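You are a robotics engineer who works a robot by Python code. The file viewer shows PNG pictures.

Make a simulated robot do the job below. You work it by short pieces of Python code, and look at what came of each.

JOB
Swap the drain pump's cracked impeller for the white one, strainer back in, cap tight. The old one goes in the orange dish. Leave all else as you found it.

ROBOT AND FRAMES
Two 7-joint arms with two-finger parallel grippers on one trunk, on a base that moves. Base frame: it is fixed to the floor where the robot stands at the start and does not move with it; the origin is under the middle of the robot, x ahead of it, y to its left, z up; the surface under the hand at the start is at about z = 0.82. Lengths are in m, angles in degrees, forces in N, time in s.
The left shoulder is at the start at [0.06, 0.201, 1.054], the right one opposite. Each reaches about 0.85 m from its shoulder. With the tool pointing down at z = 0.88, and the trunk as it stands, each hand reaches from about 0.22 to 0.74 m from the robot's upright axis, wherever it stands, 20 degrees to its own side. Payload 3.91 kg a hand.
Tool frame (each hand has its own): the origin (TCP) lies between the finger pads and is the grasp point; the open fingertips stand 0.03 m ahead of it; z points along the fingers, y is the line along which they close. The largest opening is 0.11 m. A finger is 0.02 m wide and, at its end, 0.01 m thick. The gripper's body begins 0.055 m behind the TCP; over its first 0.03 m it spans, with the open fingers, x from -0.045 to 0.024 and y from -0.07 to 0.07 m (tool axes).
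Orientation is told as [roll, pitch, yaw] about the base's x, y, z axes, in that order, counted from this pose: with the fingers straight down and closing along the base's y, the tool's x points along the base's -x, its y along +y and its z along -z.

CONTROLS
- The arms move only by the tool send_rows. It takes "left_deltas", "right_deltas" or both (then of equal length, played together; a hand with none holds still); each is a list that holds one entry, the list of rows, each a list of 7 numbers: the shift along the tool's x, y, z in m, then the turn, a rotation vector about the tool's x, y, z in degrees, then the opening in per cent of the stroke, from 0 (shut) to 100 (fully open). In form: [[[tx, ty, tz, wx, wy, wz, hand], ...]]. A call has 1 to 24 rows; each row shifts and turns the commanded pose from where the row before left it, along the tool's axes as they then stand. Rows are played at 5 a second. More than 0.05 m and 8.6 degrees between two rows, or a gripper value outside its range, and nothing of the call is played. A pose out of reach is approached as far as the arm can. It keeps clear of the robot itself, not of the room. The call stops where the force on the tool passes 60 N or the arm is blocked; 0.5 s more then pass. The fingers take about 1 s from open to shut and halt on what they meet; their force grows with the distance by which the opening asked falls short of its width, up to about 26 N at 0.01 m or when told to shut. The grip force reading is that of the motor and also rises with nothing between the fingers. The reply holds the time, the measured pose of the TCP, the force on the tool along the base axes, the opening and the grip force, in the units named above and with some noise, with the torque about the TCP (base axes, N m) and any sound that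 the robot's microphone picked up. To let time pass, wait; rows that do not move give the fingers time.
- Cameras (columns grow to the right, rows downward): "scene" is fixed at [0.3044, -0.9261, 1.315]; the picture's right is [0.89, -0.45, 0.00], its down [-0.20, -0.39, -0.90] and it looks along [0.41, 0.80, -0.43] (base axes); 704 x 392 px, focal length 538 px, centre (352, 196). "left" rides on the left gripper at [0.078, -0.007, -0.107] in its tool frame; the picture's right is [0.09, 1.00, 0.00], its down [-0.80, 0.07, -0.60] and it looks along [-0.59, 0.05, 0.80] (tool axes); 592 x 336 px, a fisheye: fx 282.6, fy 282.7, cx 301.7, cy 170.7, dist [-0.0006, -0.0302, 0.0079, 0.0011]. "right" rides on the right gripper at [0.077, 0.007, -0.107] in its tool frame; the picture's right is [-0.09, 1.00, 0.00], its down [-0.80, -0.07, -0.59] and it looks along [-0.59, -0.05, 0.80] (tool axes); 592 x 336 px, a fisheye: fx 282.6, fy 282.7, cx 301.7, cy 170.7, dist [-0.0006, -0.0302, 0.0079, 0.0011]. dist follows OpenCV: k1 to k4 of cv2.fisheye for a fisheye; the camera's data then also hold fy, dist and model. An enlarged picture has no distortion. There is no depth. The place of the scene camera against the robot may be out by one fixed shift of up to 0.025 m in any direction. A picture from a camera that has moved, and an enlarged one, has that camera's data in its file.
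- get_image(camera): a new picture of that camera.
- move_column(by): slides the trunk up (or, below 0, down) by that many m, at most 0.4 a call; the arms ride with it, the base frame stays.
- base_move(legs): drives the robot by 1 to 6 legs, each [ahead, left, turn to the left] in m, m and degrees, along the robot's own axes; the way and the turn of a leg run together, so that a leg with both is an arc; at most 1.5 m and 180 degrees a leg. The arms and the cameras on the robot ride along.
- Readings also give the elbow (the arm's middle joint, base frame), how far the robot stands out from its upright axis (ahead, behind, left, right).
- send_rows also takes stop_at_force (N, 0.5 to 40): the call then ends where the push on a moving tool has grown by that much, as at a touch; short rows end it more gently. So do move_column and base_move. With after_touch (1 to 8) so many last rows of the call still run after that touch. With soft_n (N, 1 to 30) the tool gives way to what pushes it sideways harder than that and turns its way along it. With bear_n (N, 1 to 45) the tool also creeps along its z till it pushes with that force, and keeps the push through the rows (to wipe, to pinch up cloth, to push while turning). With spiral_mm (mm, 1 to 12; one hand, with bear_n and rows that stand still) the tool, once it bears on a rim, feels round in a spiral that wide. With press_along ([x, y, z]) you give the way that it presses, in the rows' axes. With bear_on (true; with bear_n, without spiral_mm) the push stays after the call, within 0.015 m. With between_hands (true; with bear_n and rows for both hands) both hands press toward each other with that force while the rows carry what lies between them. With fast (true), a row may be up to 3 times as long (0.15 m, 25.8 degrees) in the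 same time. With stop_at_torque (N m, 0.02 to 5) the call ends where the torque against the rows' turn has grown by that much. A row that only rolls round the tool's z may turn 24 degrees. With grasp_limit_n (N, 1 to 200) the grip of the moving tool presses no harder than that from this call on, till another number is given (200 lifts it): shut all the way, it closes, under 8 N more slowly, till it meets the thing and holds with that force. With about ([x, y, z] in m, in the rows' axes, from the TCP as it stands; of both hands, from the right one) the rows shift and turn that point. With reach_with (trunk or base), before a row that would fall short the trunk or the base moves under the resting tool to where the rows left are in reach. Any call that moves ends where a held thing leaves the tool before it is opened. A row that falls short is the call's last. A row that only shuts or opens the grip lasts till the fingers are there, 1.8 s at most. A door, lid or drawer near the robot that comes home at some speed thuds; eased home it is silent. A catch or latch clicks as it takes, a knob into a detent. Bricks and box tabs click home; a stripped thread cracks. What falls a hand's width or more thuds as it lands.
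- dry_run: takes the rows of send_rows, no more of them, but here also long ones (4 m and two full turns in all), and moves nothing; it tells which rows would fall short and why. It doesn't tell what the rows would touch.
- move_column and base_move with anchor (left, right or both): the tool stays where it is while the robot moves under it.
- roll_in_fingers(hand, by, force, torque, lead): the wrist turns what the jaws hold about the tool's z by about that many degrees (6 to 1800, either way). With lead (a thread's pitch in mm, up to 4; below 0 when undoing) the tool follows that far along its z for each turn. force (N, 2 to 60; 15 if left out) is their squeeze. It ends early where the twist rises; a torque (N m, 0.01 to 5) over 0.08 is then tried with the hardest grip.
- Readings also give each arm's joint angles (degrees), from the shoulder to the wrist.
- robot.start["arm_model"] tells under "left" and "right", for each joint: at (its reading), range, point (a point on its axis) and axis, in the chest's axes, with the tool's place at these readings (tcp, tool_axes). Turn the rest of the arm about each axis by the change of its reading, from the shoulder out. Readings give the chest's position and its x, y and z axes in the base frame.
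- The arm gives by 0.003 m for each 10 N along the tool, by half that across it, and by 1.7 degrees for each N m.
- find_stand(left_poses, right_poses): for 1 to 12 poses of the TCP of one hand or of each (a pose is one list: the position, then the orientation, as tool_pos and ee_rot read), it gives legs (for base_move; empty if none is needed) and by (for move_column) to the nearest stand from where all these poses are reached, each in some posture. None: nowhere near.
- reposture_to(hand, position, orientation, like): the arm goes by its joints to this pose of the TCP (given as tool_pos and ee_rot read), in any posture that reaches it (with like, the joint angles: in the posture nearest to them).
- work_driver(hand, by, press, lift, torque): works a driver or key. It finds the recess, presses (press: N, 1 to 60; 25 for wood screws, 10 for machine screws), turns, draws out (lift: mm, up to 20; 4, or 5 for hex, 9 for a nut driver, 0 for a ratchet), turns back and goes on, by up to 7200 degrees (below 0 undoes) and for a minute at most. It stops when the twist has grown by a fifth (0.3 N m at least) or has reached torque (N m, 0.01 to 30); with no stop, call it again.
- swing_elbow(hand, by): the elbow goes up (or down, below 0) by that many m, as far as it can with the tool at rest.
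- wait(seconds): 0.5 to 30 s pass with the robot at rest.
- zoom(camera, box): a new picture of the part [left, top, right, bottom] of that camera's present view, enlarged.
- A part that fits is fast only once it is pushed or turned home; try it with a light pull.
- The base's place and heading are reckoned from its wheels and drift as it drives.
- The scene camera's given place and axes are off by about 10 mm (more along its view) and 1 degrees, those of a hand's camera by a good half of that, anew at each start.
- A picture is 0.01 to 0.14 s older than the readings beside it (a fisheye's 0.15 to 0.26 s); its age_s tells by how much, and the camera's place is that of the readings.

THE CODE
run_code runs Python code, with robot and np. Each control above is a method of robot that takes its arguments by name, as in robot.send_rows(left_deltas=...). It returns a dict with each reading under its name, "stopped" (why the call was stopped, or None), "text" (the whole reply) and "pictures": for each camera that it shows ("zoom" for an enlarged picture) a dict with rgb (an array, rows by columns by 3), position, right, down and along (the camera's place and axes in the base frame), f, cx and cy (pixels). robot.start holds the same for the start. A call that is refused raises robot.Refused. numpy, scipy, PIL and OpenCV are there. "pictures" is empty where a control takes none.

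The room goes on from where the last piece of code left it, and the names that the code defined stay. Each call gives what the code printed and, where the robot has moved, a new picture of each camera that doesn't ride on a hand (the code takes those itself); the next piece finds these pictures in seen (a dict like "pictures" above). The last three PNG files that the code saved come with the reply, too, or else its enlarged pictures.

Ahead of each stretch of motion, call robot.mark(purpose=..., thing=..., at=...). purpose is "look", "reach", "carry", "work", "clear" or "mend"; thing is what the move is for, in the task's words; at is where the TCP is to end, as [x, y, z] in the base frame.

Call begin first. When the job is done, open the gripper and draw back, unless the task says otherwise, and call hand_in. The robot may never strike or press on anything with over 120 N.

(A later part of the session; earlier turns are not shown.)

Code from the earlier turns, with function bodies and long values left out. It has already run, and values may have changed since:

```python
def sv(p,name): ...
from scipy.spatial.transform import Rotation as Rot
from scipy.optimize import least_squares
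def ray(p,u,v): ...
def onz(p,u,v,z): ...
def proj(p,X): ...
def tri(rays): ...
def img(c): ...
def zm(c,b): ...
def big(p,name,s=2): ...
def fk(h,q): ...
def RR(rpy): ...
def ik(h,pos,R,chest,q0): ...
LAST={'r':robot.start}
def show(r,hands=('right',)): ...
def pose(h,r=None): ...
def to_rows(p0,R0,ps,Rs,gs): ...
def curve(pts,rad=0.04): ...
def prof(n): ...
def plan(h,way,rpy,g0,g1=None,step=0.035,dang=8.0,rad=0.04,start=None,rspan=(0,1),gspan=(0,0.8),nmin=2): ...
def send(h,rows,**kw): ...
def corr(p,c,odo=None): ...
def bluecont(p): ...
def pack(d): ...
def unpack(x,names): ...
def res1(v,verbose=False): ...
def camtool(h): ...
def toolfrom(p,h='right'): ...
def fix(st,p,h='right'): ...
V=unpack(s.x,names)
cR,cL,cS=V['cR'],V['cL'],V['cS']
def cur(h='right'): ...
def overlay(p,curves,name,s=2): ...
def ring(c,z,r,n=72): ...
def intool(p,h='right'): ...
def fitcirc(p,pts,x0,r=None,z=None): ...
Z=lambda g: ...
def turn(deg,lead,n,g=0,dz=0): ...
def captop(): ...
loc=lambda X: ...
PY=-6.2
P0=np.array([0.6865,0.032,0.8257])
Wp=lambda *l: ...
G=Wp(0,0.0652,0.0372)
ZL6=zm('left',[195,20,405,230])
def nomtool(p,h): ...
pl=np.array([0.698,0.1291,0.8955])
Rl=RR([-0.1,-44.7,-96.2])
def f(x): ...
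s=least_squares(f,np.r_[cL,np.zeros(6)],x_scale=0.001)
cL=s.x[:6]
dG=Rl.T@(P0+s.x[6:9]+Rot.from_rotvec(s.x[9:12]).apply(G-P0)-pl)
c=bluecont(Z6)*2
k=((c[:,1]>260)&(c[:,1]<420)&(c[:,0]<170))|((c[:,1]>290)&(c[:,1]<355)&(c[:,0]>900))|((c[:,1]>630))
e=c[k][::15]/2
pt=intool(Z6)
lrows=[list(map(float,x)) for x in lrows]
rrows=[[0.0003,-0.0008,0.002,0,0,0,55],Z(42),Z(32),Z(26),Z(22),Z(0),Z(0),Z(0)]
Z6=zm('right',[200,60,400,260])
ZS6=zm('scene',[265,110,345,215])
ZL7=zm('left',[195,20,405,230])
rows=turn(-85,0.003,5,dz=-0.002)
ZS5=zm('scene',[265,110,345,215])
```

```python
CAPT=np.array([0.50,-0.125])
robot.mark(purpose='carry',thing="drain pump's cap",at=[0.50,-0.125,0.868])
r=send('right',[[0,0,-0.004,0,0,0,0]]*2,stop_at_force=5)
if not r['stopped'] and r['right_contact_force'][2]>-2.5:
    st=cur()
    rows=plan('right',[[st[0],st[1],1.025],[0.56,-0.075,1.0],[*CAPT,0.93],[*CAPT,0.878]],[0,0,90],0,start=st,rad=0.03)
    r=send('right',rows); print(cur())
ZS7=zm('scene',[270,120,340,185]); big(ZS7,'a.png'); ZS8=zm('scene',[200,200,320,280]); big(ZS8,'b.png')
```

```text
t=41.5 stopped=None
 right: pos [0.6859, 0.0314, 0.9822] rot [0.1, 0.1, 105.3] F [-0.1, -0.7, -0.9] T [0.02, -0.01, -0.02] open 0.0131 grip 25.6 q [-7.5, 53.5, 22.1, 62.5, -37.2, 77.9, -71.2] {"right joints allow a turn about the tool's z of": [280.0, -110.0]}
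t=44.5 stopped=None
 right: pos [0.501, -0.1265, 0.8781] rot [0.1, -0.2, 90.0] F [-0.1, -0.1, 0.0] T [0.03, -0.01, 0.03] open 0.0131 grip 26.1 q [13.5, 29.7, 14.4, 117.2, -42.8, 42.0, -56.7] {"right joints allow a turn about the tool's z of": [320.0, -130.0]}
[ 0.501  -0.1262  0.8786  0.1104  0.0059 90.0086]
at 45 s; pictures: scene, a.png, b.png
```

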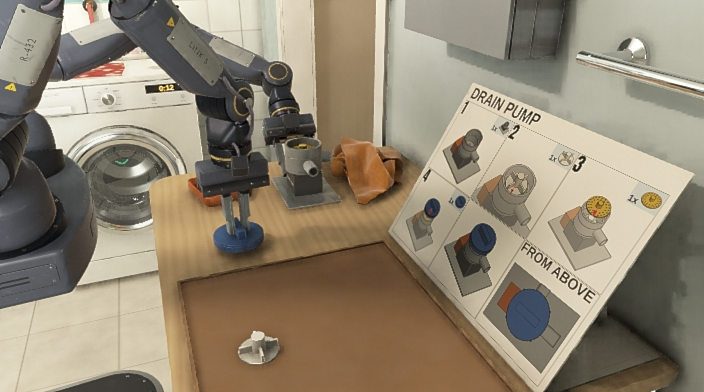

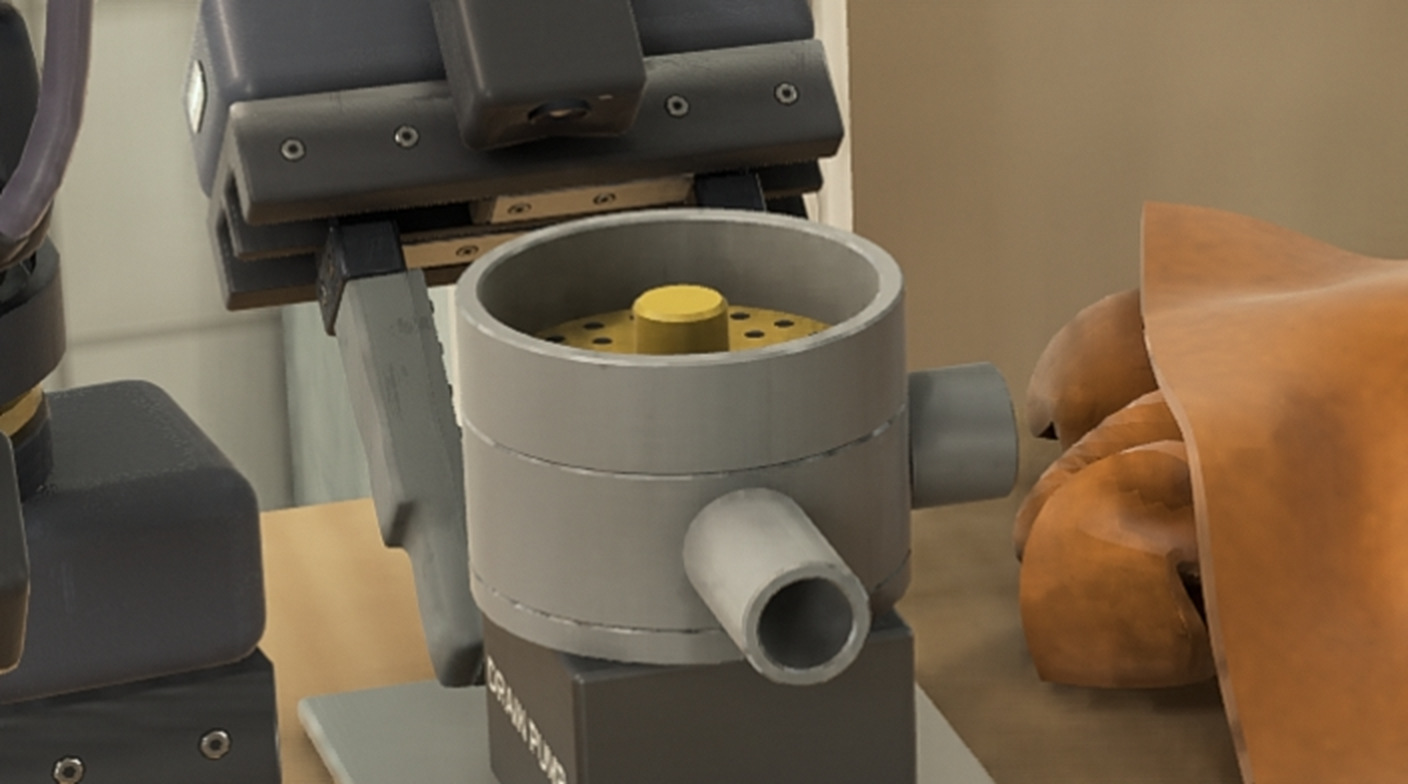

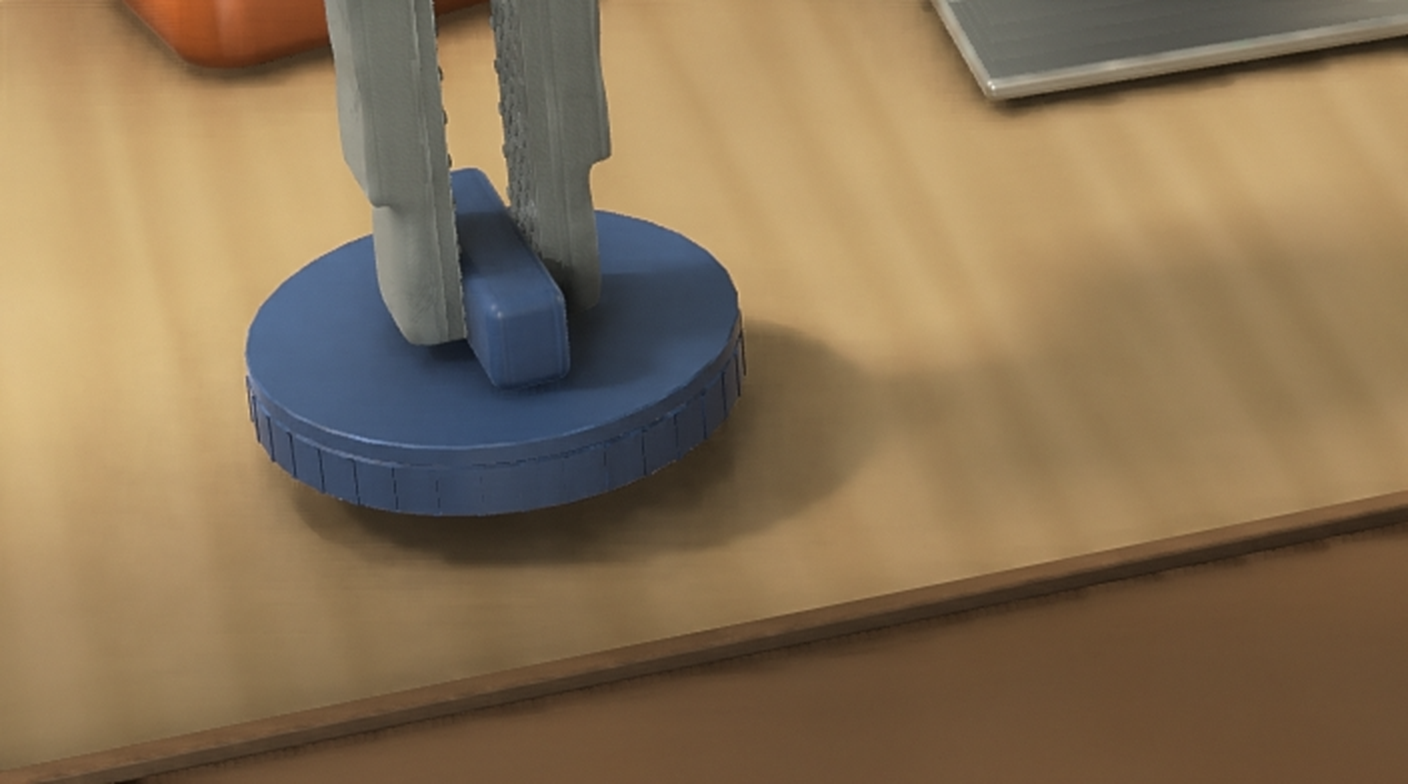

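```python
r=send('right',[[0,0,d,0,0,0,0] for d in (0.004,0.003,0.002,0.0015,0.0015,0.0015,0.0015,0.0015)],stop_at_force=2.5); CAPDOWN=cur(); print(CAPDOWN)
pS=corr(ZS7,cS)
pts=np.array([(456,290),(480,256),(560,221),(680,209),(800,219),(880,250),(903,282)])/2
for z in [0.925,0.927,0.929]: print(z,fitcirc(pS,pts,[0.686,0.032,z,0.038],z=z))
for z in [0.922,0.924,0.926]: print(z,onz(pS,680/2,301/2,z))
```

```text
t=46.2 stopped=stopped in row 6 (right hand): the force on the tool changed by as much as was asked; the commanded pose now lies on the row's line, as far along as the tool got
 right: pos [0.5009, -0.125, 0.8678] rot [0.1, -0.2, 90.0] F [-0.8, 0.8, 0.1] T [0.01, 0.05, -0.01] open 0.0131 grip 25.7 q [13.2, 31.3, 13.4, 117.3, -44.2, 40.4, -55.5] {"right joints allow a turn about the tool's z of": [320.0, -130.0], 'stopped in row 6 (right hand)': "the force on the tool changed by as much as was asked; the commanded pose now lies on the row's line, as far along as the tool got"}
[ 0.5007 -0.1238  0.8664  0.0869 -0.0632 90.0678]
0.925 (array([0.6881, 0.0365, 0.925 , 0.0375]), np.float64(0.53))
0.927 (array([0.6862, 0.0313, 0.927 , 0.0373]), np.float64(0.527))
0.929 (array([0.6843, 0.0262, 0.929 , 0.0371]), np.float64(0.524))
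0.922 [0.6882 0.0356 0.922 ]
0.924 [0.6863 0.0305 0.924 ]
0.926 [0.6844 0.0254 0.926 ]
at 46 s; pictures: scene
```

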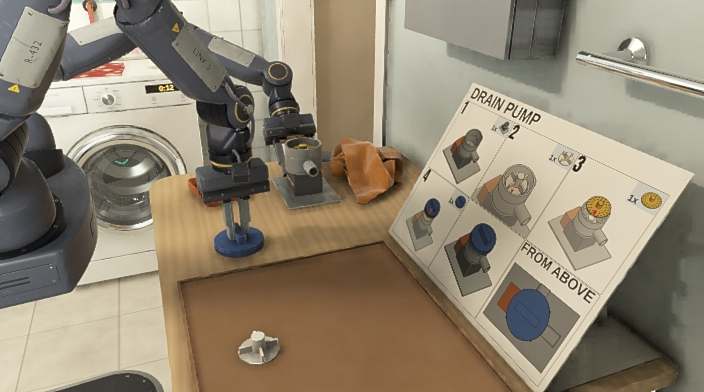

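```python
PC=np.array([0.6862,0.0317])
def est(h='right'):
    r=LAST['r']; a=cur(h); b=np.r_[r[h+'_tool_pos'],r[h+'_ee_rot']]; return (a+b)/2
CAPDOWN=est()
robot.mark(purpose='clear',thing="drain pump's cap",at=[0.501,-0.124,0.90])
send('right',[Z(30)])
robot.mark(purpose='reach',thing="strainer",at=[*map(float,PC),0.942])
rows=plan('right',[[*CAPDOWN[:2],0.93],[0.60,-0.04,1.005],[*PC,1.0],[*PC,0.985]],[0,0,90],30,start=CAPDOWN,rad=0.03)
r=send('right',rows); print(cur())
Z8=zm('right',[215,45,385,215]); big(Z8,'a.png'); ZS8=zm('scene',[200,200,320,280]); big(ZS8,'b.png')
```

```text
t=47.0 stopped=None
 right: pos [0.5014, -0.1262, 0.8667] rot [0.2, -0.2, 90.0] F [-0.2, 0.0, 0.9] T [0.0, 0.0, 0.01] open 0.0329 grip 0.0 q [13.4, 31.3, 13.5, 117.1, -44.0, 40.6, -55.8] {'left_mean force': [1.16, 2.39, -0.39], 'right_mean force': [-0.07, 0.15, -0.36], "right joints allow a turn about the tool's z of": [320.0, -130.0]}
t=49.9 stopped=None
 right: pos [0.6859, 0.0314, 0.9862] rot [0.2, -0.2, 90.0] F [-0.2, 0.1, 0.4] T [-0.02, 0.0, -0.01] open 0.0329 grip 0.0 q [-8.7, 53.0, 19.8, 62.0, -35.0, 77.8, -57.1] {"right joints allow a turn about the tool's z of": [270.0, -120.0]}
[ 0.6855  0.031   0.9843  0.183   0.0401 89.9755]
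at 50 s; pictures: scene, a.png, b.png
```

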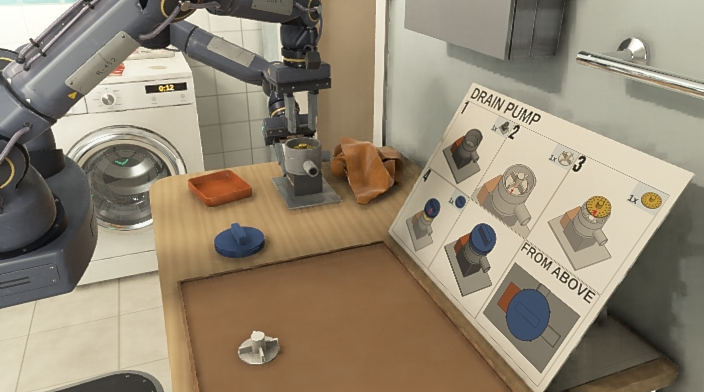

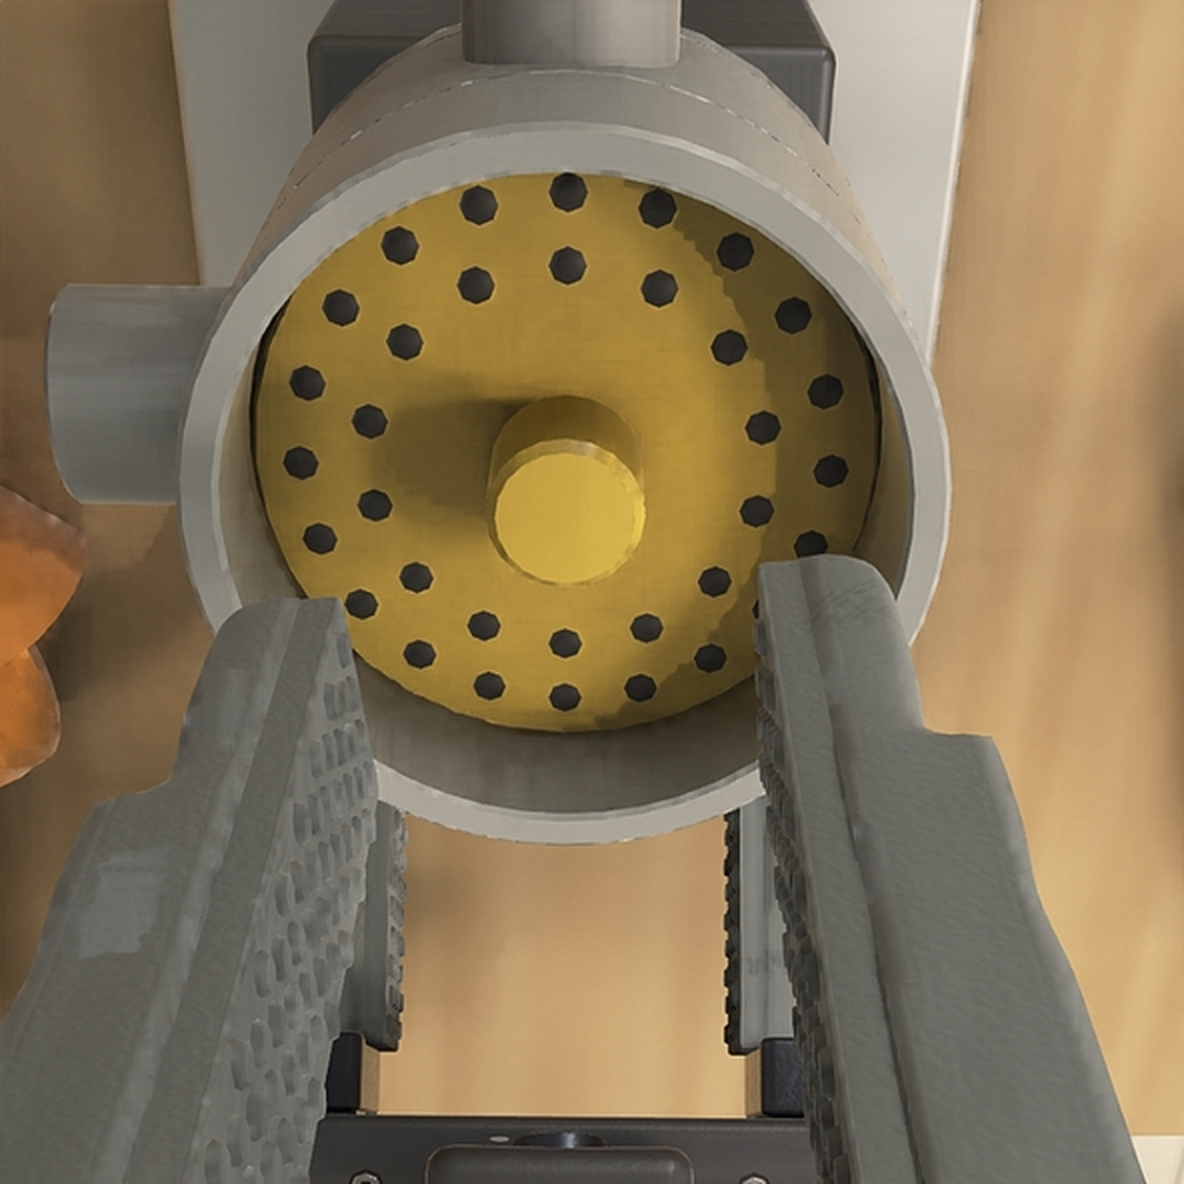

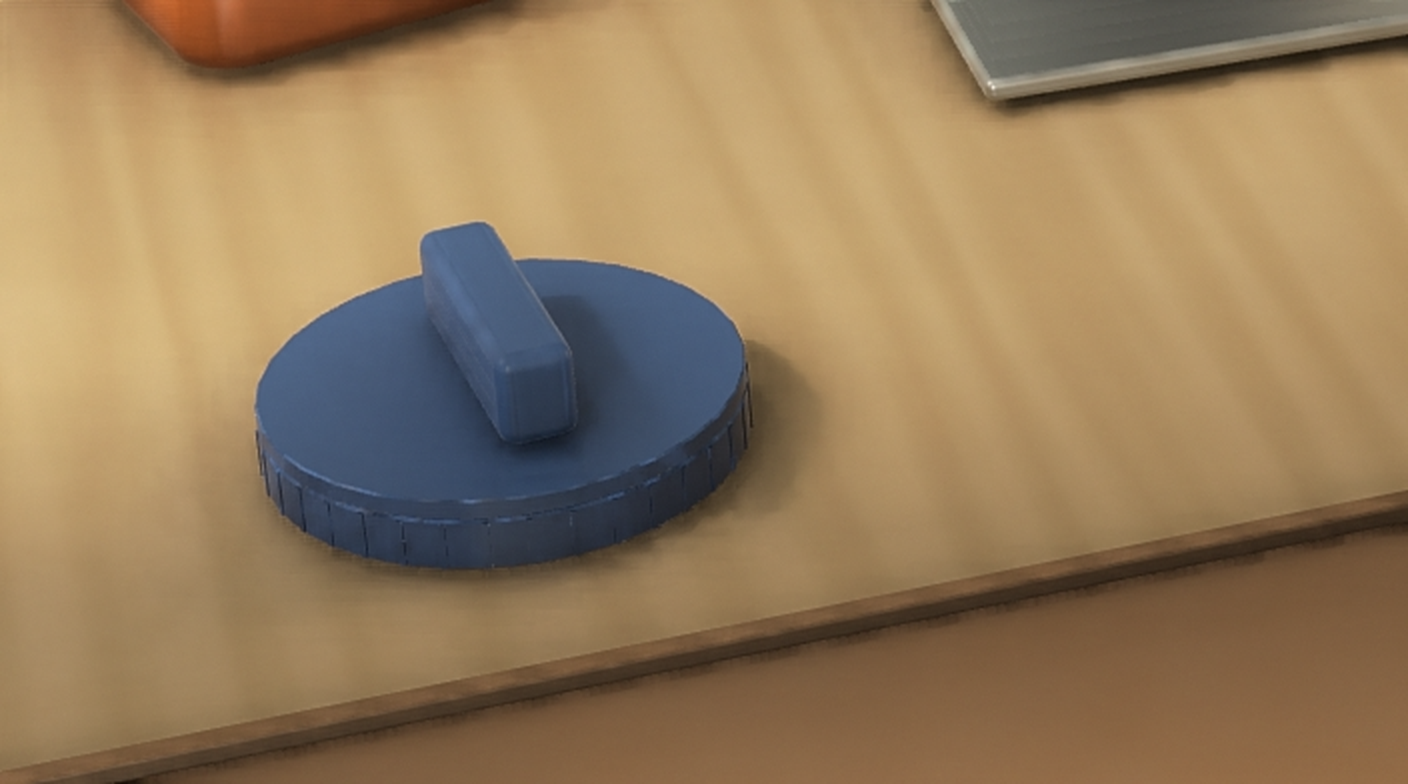

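```python
from scipy import ndimage as ndi
def edges(p,c,z,r,angs,w=0.0012):
    a=p['rgb'].astype(float); out=[]
    rs=np.linspace(r-w,r+w,41)
    for t in np.radians(angs):
        prof_=0
        for dt in (-0.015,0,0.015):
            X=np.c_[c[0]+rs*np.cos(t+dt),c[1]+rs*np.sin(t+dt),np.full(41,z)]; uv=proj(p,X)-0.5
            prof_=prof_+np.stack([ndi.map_coordinates(a[...,k],[uv[:,1],uv[:,0]],order=1,mode='nearest') for k in range(3)],1)
        g=np.linalg.norm(ndi.gaussian_filter1d(prof_,2,axis=0,order=1,mode='nearest'),axis=1); i=g.argmax()
        if 2<i<38: out.append(proj(p,[c[0]+rs[i]*np.cos(t),c[1]+rs[i]*np.sin(t),z])[0])
    return np.array(out)
pt=intool(Z8)
outer=np.array([(179,490),(190,585),(200,370),(950,470),(940,570),(930,370),(575,845),(450,829),(700,822),(565,122)])/2
inner=np.array([(565,173),(400,213),(730,211),(300,295),(840,305),(218,480),(912,470),(575,813),(430,791),(700,792)])/2
xo,e=fitcirc(pt,outer,[0,0,0.058,0.038],z=0.058);print(xo,e)
xi,e=fitcirc(pt,inner,[0,0,0.058,0.035],z=0.058);print(xi,e)
def holes(p):
    a=p['rgb'].astype(float); m=(a[...,0]<95)&(a[...,1]<90)
    lab,n=ndi.label(m); out=[]
    for i in range(1,n+1):
        ys,xs=np.where(lab==i)
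        if 110<len(xs)<700 and 0.65<np.ptp(xs)/max(np.ptp(ys),1)<1.5 and len(xs)/((np.ptp(xs)+1)*(np.ptp(ys)+1))>0.66: out.append((xs.mean()+0.5,ys.mean()+0.5))
    return np.array(out)
H=holes(Z8); print(len(H))
for z in [0.072,0.074,0.076,0.078]:
    X=np.array([onz(pt,u,v,z) for u,v in H]); rr=np.linalg.norm(X[:,:2]-xo[:2],axis=1)
    print(z,fitcirc(pt,H[rr<0.025],[0,0,z,0.02],z=z),fitcirc(pt,H[(rr>0.025)&(rr<0.034)],[0,0,z,0.03],z=z))
for z in [0.060,0.062]: print(onz(pt,568/2,518/2,z),np.linalg.norm(onz(pt,488/2,510/2,z)-onz(pt,647/2,510/2,z)))
```

```text
[ 0.0009 -0.0001  0.058   0.0375] 0.195
[0.0008 0.0002 0.058  0.0336] 0.235
25
0.072 (array([ 0.0015, -0.    ,  0.072 ,  0.0207]), np.float64(0.023)) (array([ 0.0015, -0.    ,  0.072 ,  0.0276]), np.float64(0.02))
0.074 (array([ 0.0007, -0.0001,  0.074 ,  0.0209]), np.float64(0.024)) (array([ 0.0006, -0.0001,  0.074 ,  0.0279]), np.float64(0.021))
0.076 (array([-0.0002, -0.0003,  0.076 ,  0.0212]), np.float64(0.024)) (array([-0.0002, -0.0003,  0.076 ,  0.0283]), np.float64(0.021))
0.078 (array([-0.001 , -0.0004,  0.078 ,  0.0214]), np.float64(0.024)) (array([-0.0011, -0.0004,  0.078 ,  0.0286]), np.float64(0.021))
[0.0013 0.0003 0.06  ] 0.01563102697940405
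[0.0004 0.0002 0.062 ] 0.015824092872351116
at 50 s; pictures: none, as the robot has not moved
```

```python
def lin(d,g0,g1,n):
    f=np.diff(np.r_[0,prof(n)]); return [[*map(float,np.array(d)*x),0,0,0,float(g0+(g1-g0)*min(1,(i+1)/2))] for i,x in enumerate(f)]
r=send('right',lin([0.0008,0,0.0415],30,25,5)); print(cur())
if abs(r['right_contact_force'][2])<3:
    r=send('right',[Z(0),Z(0),Z(0)]); STR_IN=est(); print(STR_IN)
Z9=zm('right',[200,60,400,260]); big(Z9,'a.png')
```

```text
t=51.1 stopped=None
 right: pos [0.686, 0.03, 0.9453] rot [-0.2, 0.2, 90.1] F [-1.0, -0.2, -0.6] T [0.01, 0.0, 0.01] open 0.0278 grip 0.2 q [-7.5, 55.0, 18.5, 65.8, -36.3, 71.8, -55.8] {"right joints allow a turn about the tool's z of": [270.0, -120.0]}
[ 0.6848  0.0292  0.9434 -0.2149  0.2502 89.989 ]
t=52.5 stopped=None
 right: pos [0.6858, 0.0298, 0.9456] rot [-0.1, 0.2, 90.1] F [-0.5, -0.2, 0.5] T [0.0, 0.03, -0.01] open 0.0143 grip 26.0 q [-7.5, 55.0, 18.5, 65.7, -36.3, 72.0, -55.9] {'left_mean force': [0.92, 0.87, 0.11], 'right_mean force': [0.07, -0.02, 0.05], "right joints allow a turn about the tool's z of": [270.0, -120.0]}
[ 0.6852  0.0294  0.9446 -0.1178  0.2337 90.0412]
at 53 s; pictures: scene, a.png
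```

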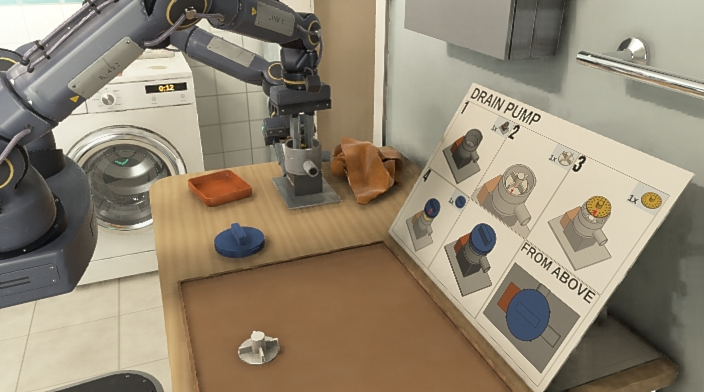

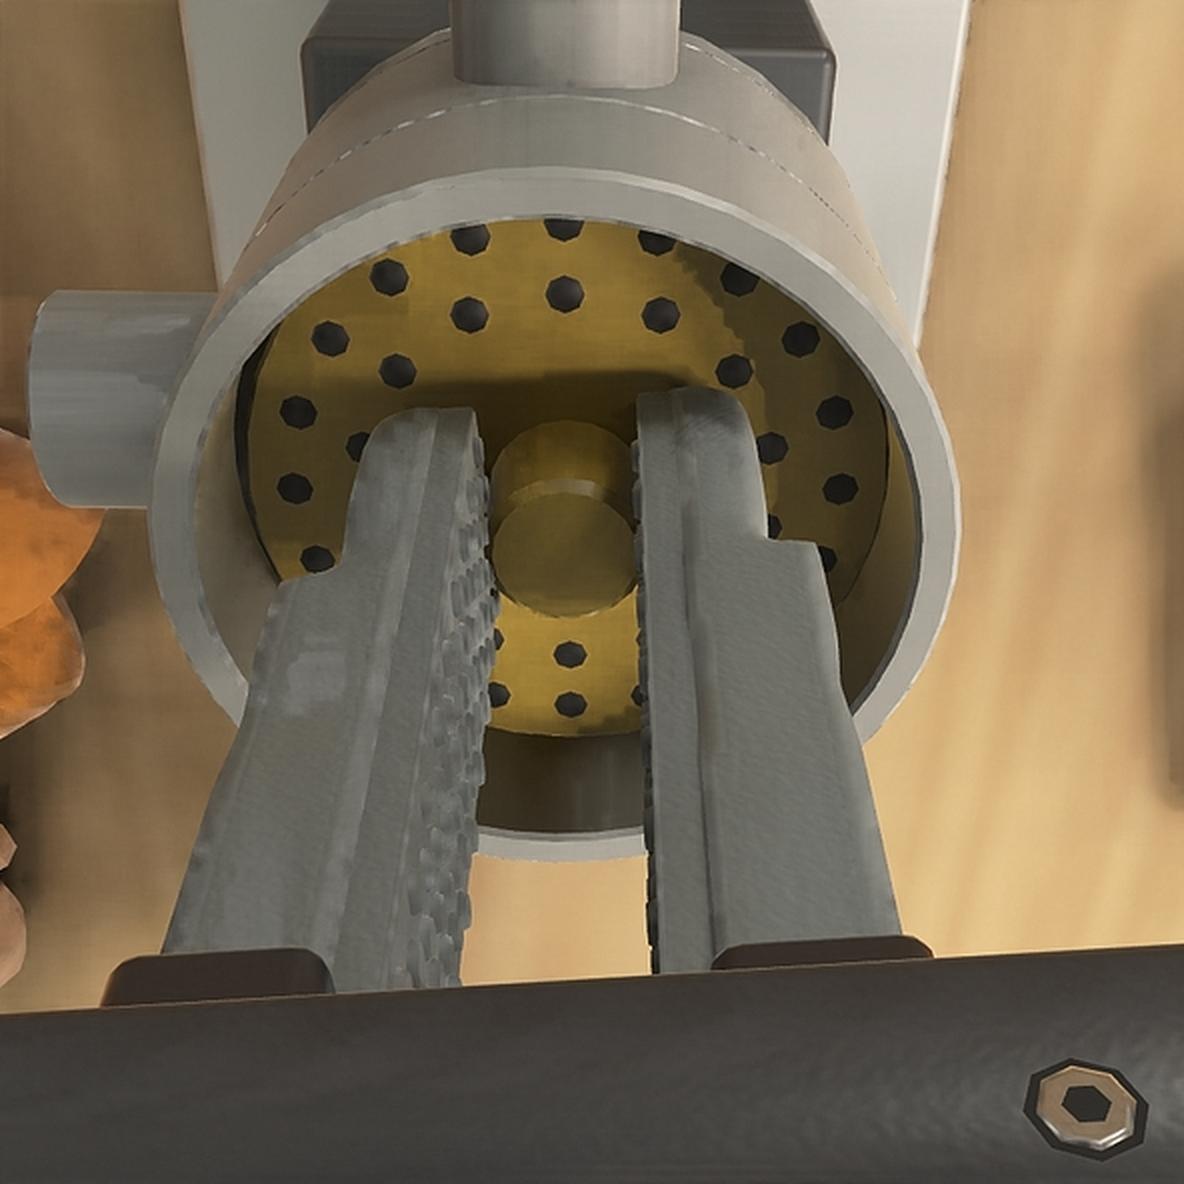

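```python
def rim(p,guess,angs=None):
    pt=intool(p); x=np.array([*guess,0.0375])
    angs=np.arange(-110,111,5) if angs is None else angs
    for w in (0.0018,0.001):
        eo=edges(pt,x[:2],x[2],0.0375,[a for a in angs if abs(a)>55],w); ei=edges(pt,x[:2],x[2],0.0333,angs,w)
        f=lambda y:np.r_[[np.linalg.norm(onz(pt,u,v,y[2])[:2]-y[:2])-0.0375 for u,v in eo],[np.linalg.norm(onz(pt,u,v,y[2])[:2]-y[:2])-0.0333 for u,v in ei]]*1000
        s=least_squares(f,x[:3],loss='soft_l1',f_scale=0.15,x_scale=0.001); x[:3]=s.x
    return x[:3],np.std(s.fun).round(2)
print('rim hover',rim(Z8,[0.0009,0,0.058]),'rim at grip',rim(Z9,[0,-0.0005,0.018]))
def strainer(p,guess):
    pt=intool(p); H=holes(p); 
    def f(y):
        rr=np.array([np.linalg.norm(onz(pt,u,v,y[2])[:2]-y[:2]) for u,v in H]); return np.where(rr<0.0244,rr-0.02087,rr-0.02786)*1000
    s=least_squares(f,guess,loss='cauchy',f_scale=0.3,x_scale=0.001); return s.x,len(H),np.median(np.abs(s.fun)).round(3)
print('strainer',strainer(Z9,[0,0,0.033]))
STT=np.array([0.605,-0.135])
robot.mark(purpose='carry',thing="strainer",at=[0.605,-0.135,0.858])
r=send('right',[[0,-0.0004,-0.004,0,0,0,0]]+[[0,0,-0.005,0,0,0,0]]*4,stop_at_force=8)
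if not r['stopped'] and r['right_contact_force'][2]>-2.5:
    st=est()
    rows=plan('right',[[st[0],st[1],1.005],[0.625,-0.11,0.99],[*STT,0.93],[*STT,0.875]],[0,0,90],0,start=st,rad=0.03)
    r=send('right',rows); print(cur())
ZS7=zm('scene',[270,120,340,185]); big(ZS7,'a.png'); ZS8=zm('scene',[250,190,350,260]); big(ZS8,'b.png')
Z10=zm('right',[200,60,400,260]); big(Z10,'c.png');print('strainer',strainer(Z10,[0,0,0.033]))
```

```text
rim hover (array([0.0013, 0.0001, 0.0574]), np.float64(0.33)) rim at grip (array([-0.0005, -0.0004,  0.0158]), np.float64(0.32))
strainer (array([-0.0015,  0.0002,  0.0321]), 8, np.float64(0.034))
t=53.9 stopped=None
 right: pos [0.6853, 0.0309, 0.9688] rot [-0.1, 0.2, 90.1] F [0.7, 0.2, -0.5] T [-0.01, 0.0, 0.02] open 0.0143 grip 26.1 q [-8.3, 53.5, 19.0, 64.0, -35.5, 75.0, -56.5] {"right joints allow a turn about the tool's z of": [270.0, -120.0]}
t=56.5 stopped=None
 right: pos [0.6062, -0.1355, 0.8742] rot [0.2, 0.0, 90.0] F [0.4, 0.2, -0.2] T [0.04, 0.0, 0.01] open 0.0143 grip 26.4 q [13.4, 41.9, 15.5, 93.6, -39.6, 52.4, -65.2] {"right joints allow a turn about the tool's z of": [310.0, -120.0]}
[ 0.6055 -0.137   0.8734  0.1472  0.0233 89.9572]
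strainer (array([-0.0016,  0.0001,  0.0325]), 18, np.float64(0.044))
at 57 s; pictures: scene, a.png, b.png, c.png
```

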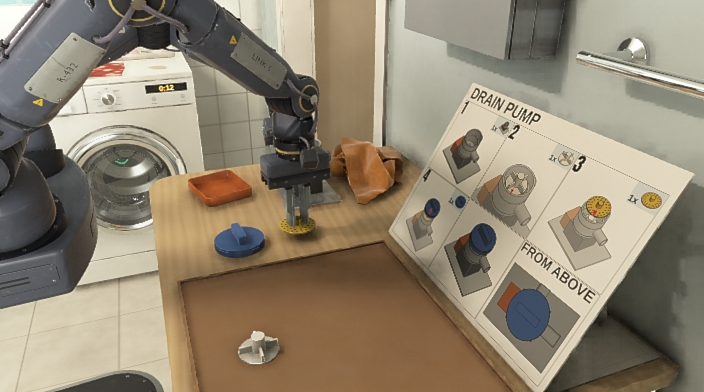

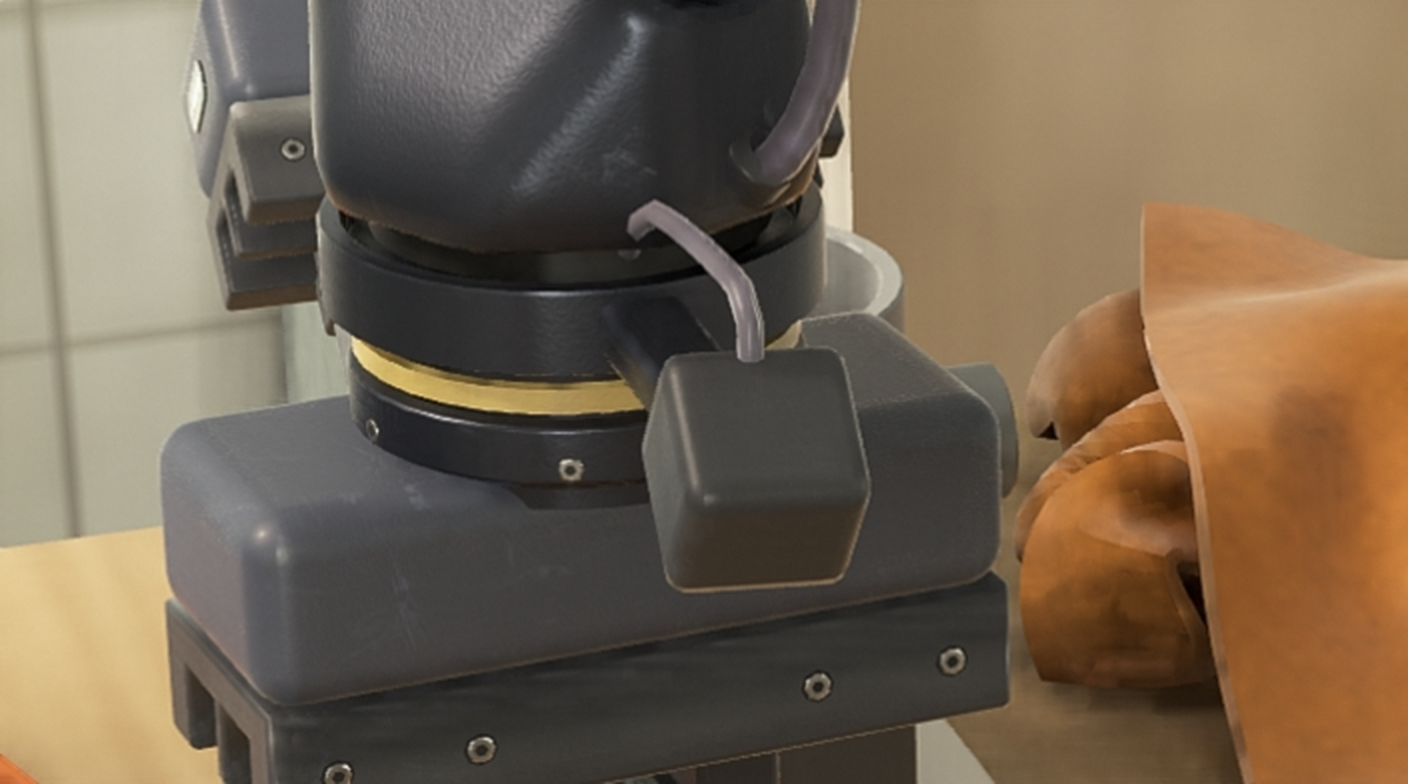

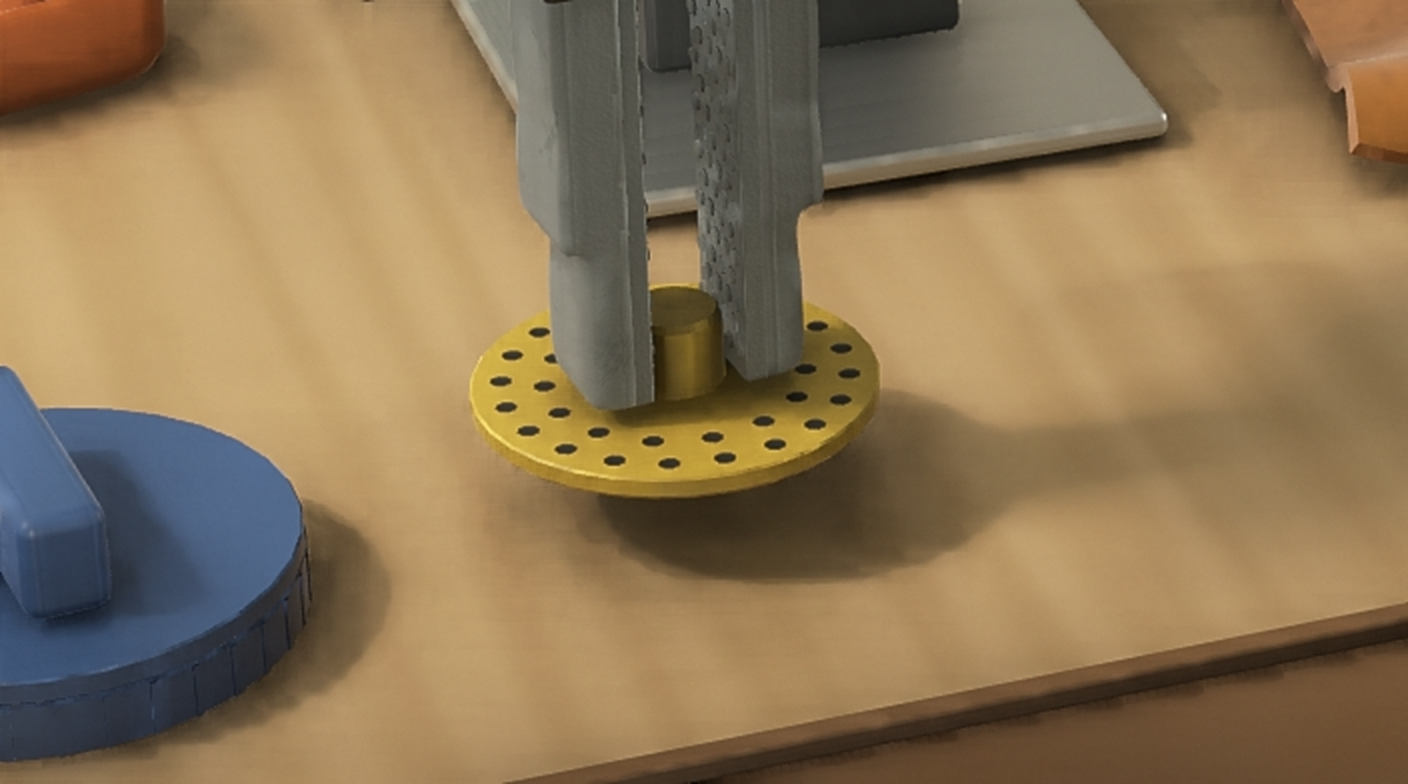

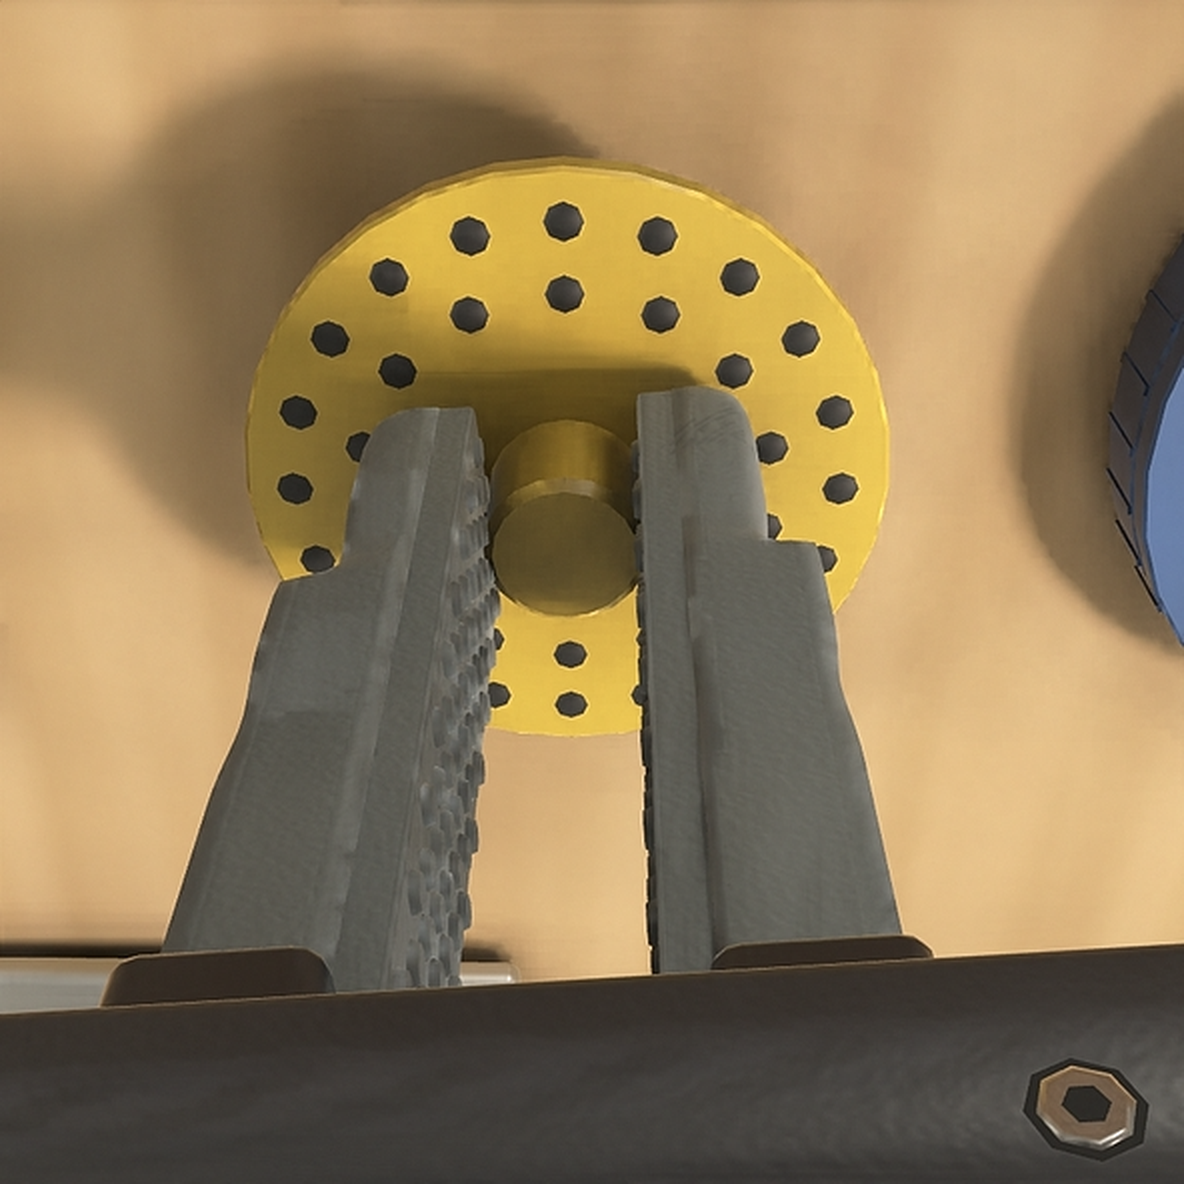

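```python
r=send('right',[[0,0,d,0,0,0,0] for d in (0.005,0.005,0.003,0.002,0.0015,0.0015,0.0015,0.0015)],stop_at_force=2.5); STDOWN=est(); print(STDOWN)
if r['stopped'] and STDOWN[2]<0.861:
    robot.mark(purpose='clear',thing="strainer",at=[0.605,-0.135,0.89])
    send('right',[Z(27)])
    robot.mark(purpose='reach',thing="cracked impeller",at=[*map(float,PC),0.925])
    rows=plan('right',[[*STDOWN[:2],0.93],[0.65,-0.04,1.0],[*PC,0.998],[*PC,0.98]],[0,0,90],27,start=STDOWN,rad=0.03)
    r=send('right',rows); print(cur())
    Z11=zm('right',[225,45,375,195]); big(Z11,'a.png'); ZS11=zm('scene',[270,120,340,185]); big(ZS11,'b.png')
```

```text
t=58.5 stopped=stopped in row 8 (right hand): the force on the tool changed by as much as was asked; the commanded pose now lies on the row's line, as far along as the tool got
 right: pos [0.6059, -0.1366, 0.8581] rot [0.0, -0.6, 90.0] F [0.1, 0.2, -0.2] T [-0.03, 0.01, -0.03] open 0.0143 grip 26.4 q [13.9, 43.7, 14.8, 93.8, -40.4, 49.9, -64.9] {"right joints allow a turn about the tool's z of": [310.0, -120.0], 'stopped in row 8 (right hand)': "the force on the tool changed by as much as was asked; the commanded pose now lies on the row's line, as far along as the tool got"}
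[ 0.606  -0.1367  0.8571  0.0153 -0.5229 89.9813]
t=59.3 stopped=None
 right: pos [0.606, -0.1364, 0.8584] rot [0.0, -0.6, 90.0] F [0.0, -0.4, 0.2] T [-0.02, 0.01, 0.03] open 0.0292 grip 0.0 q [13.9, 43.7, 14.9, 93.7, -40.4, 50.0, -64.9] {'left_mean force': [-0.96, -0.35, 0.33], 'right_mean force': [0.07, -0.11, -0.12], "right joints allow a turn about the tool's z of": [310.0, -120.0]}
t=61.9 stopped=None
 right: pos [0.6863, 0.0347, 0.9795] rot [0.1, 0.2, 90.0] F [0.2, 0.8, -0.2] T [0.01, -0.04, 0.02] open 0.0292 grip 0.1 q [-9.3, 53.4, 18.8, 62.5, -34.9, 76.8, -56.7] {"right joints allow a turn about the tool's z of": [270.0, -120.0]}
[ 0.6857  0.0352  0.9785  0.0518  0.2863 89.9564]
at 62 s; pictures: scene, a.png, b.png
```

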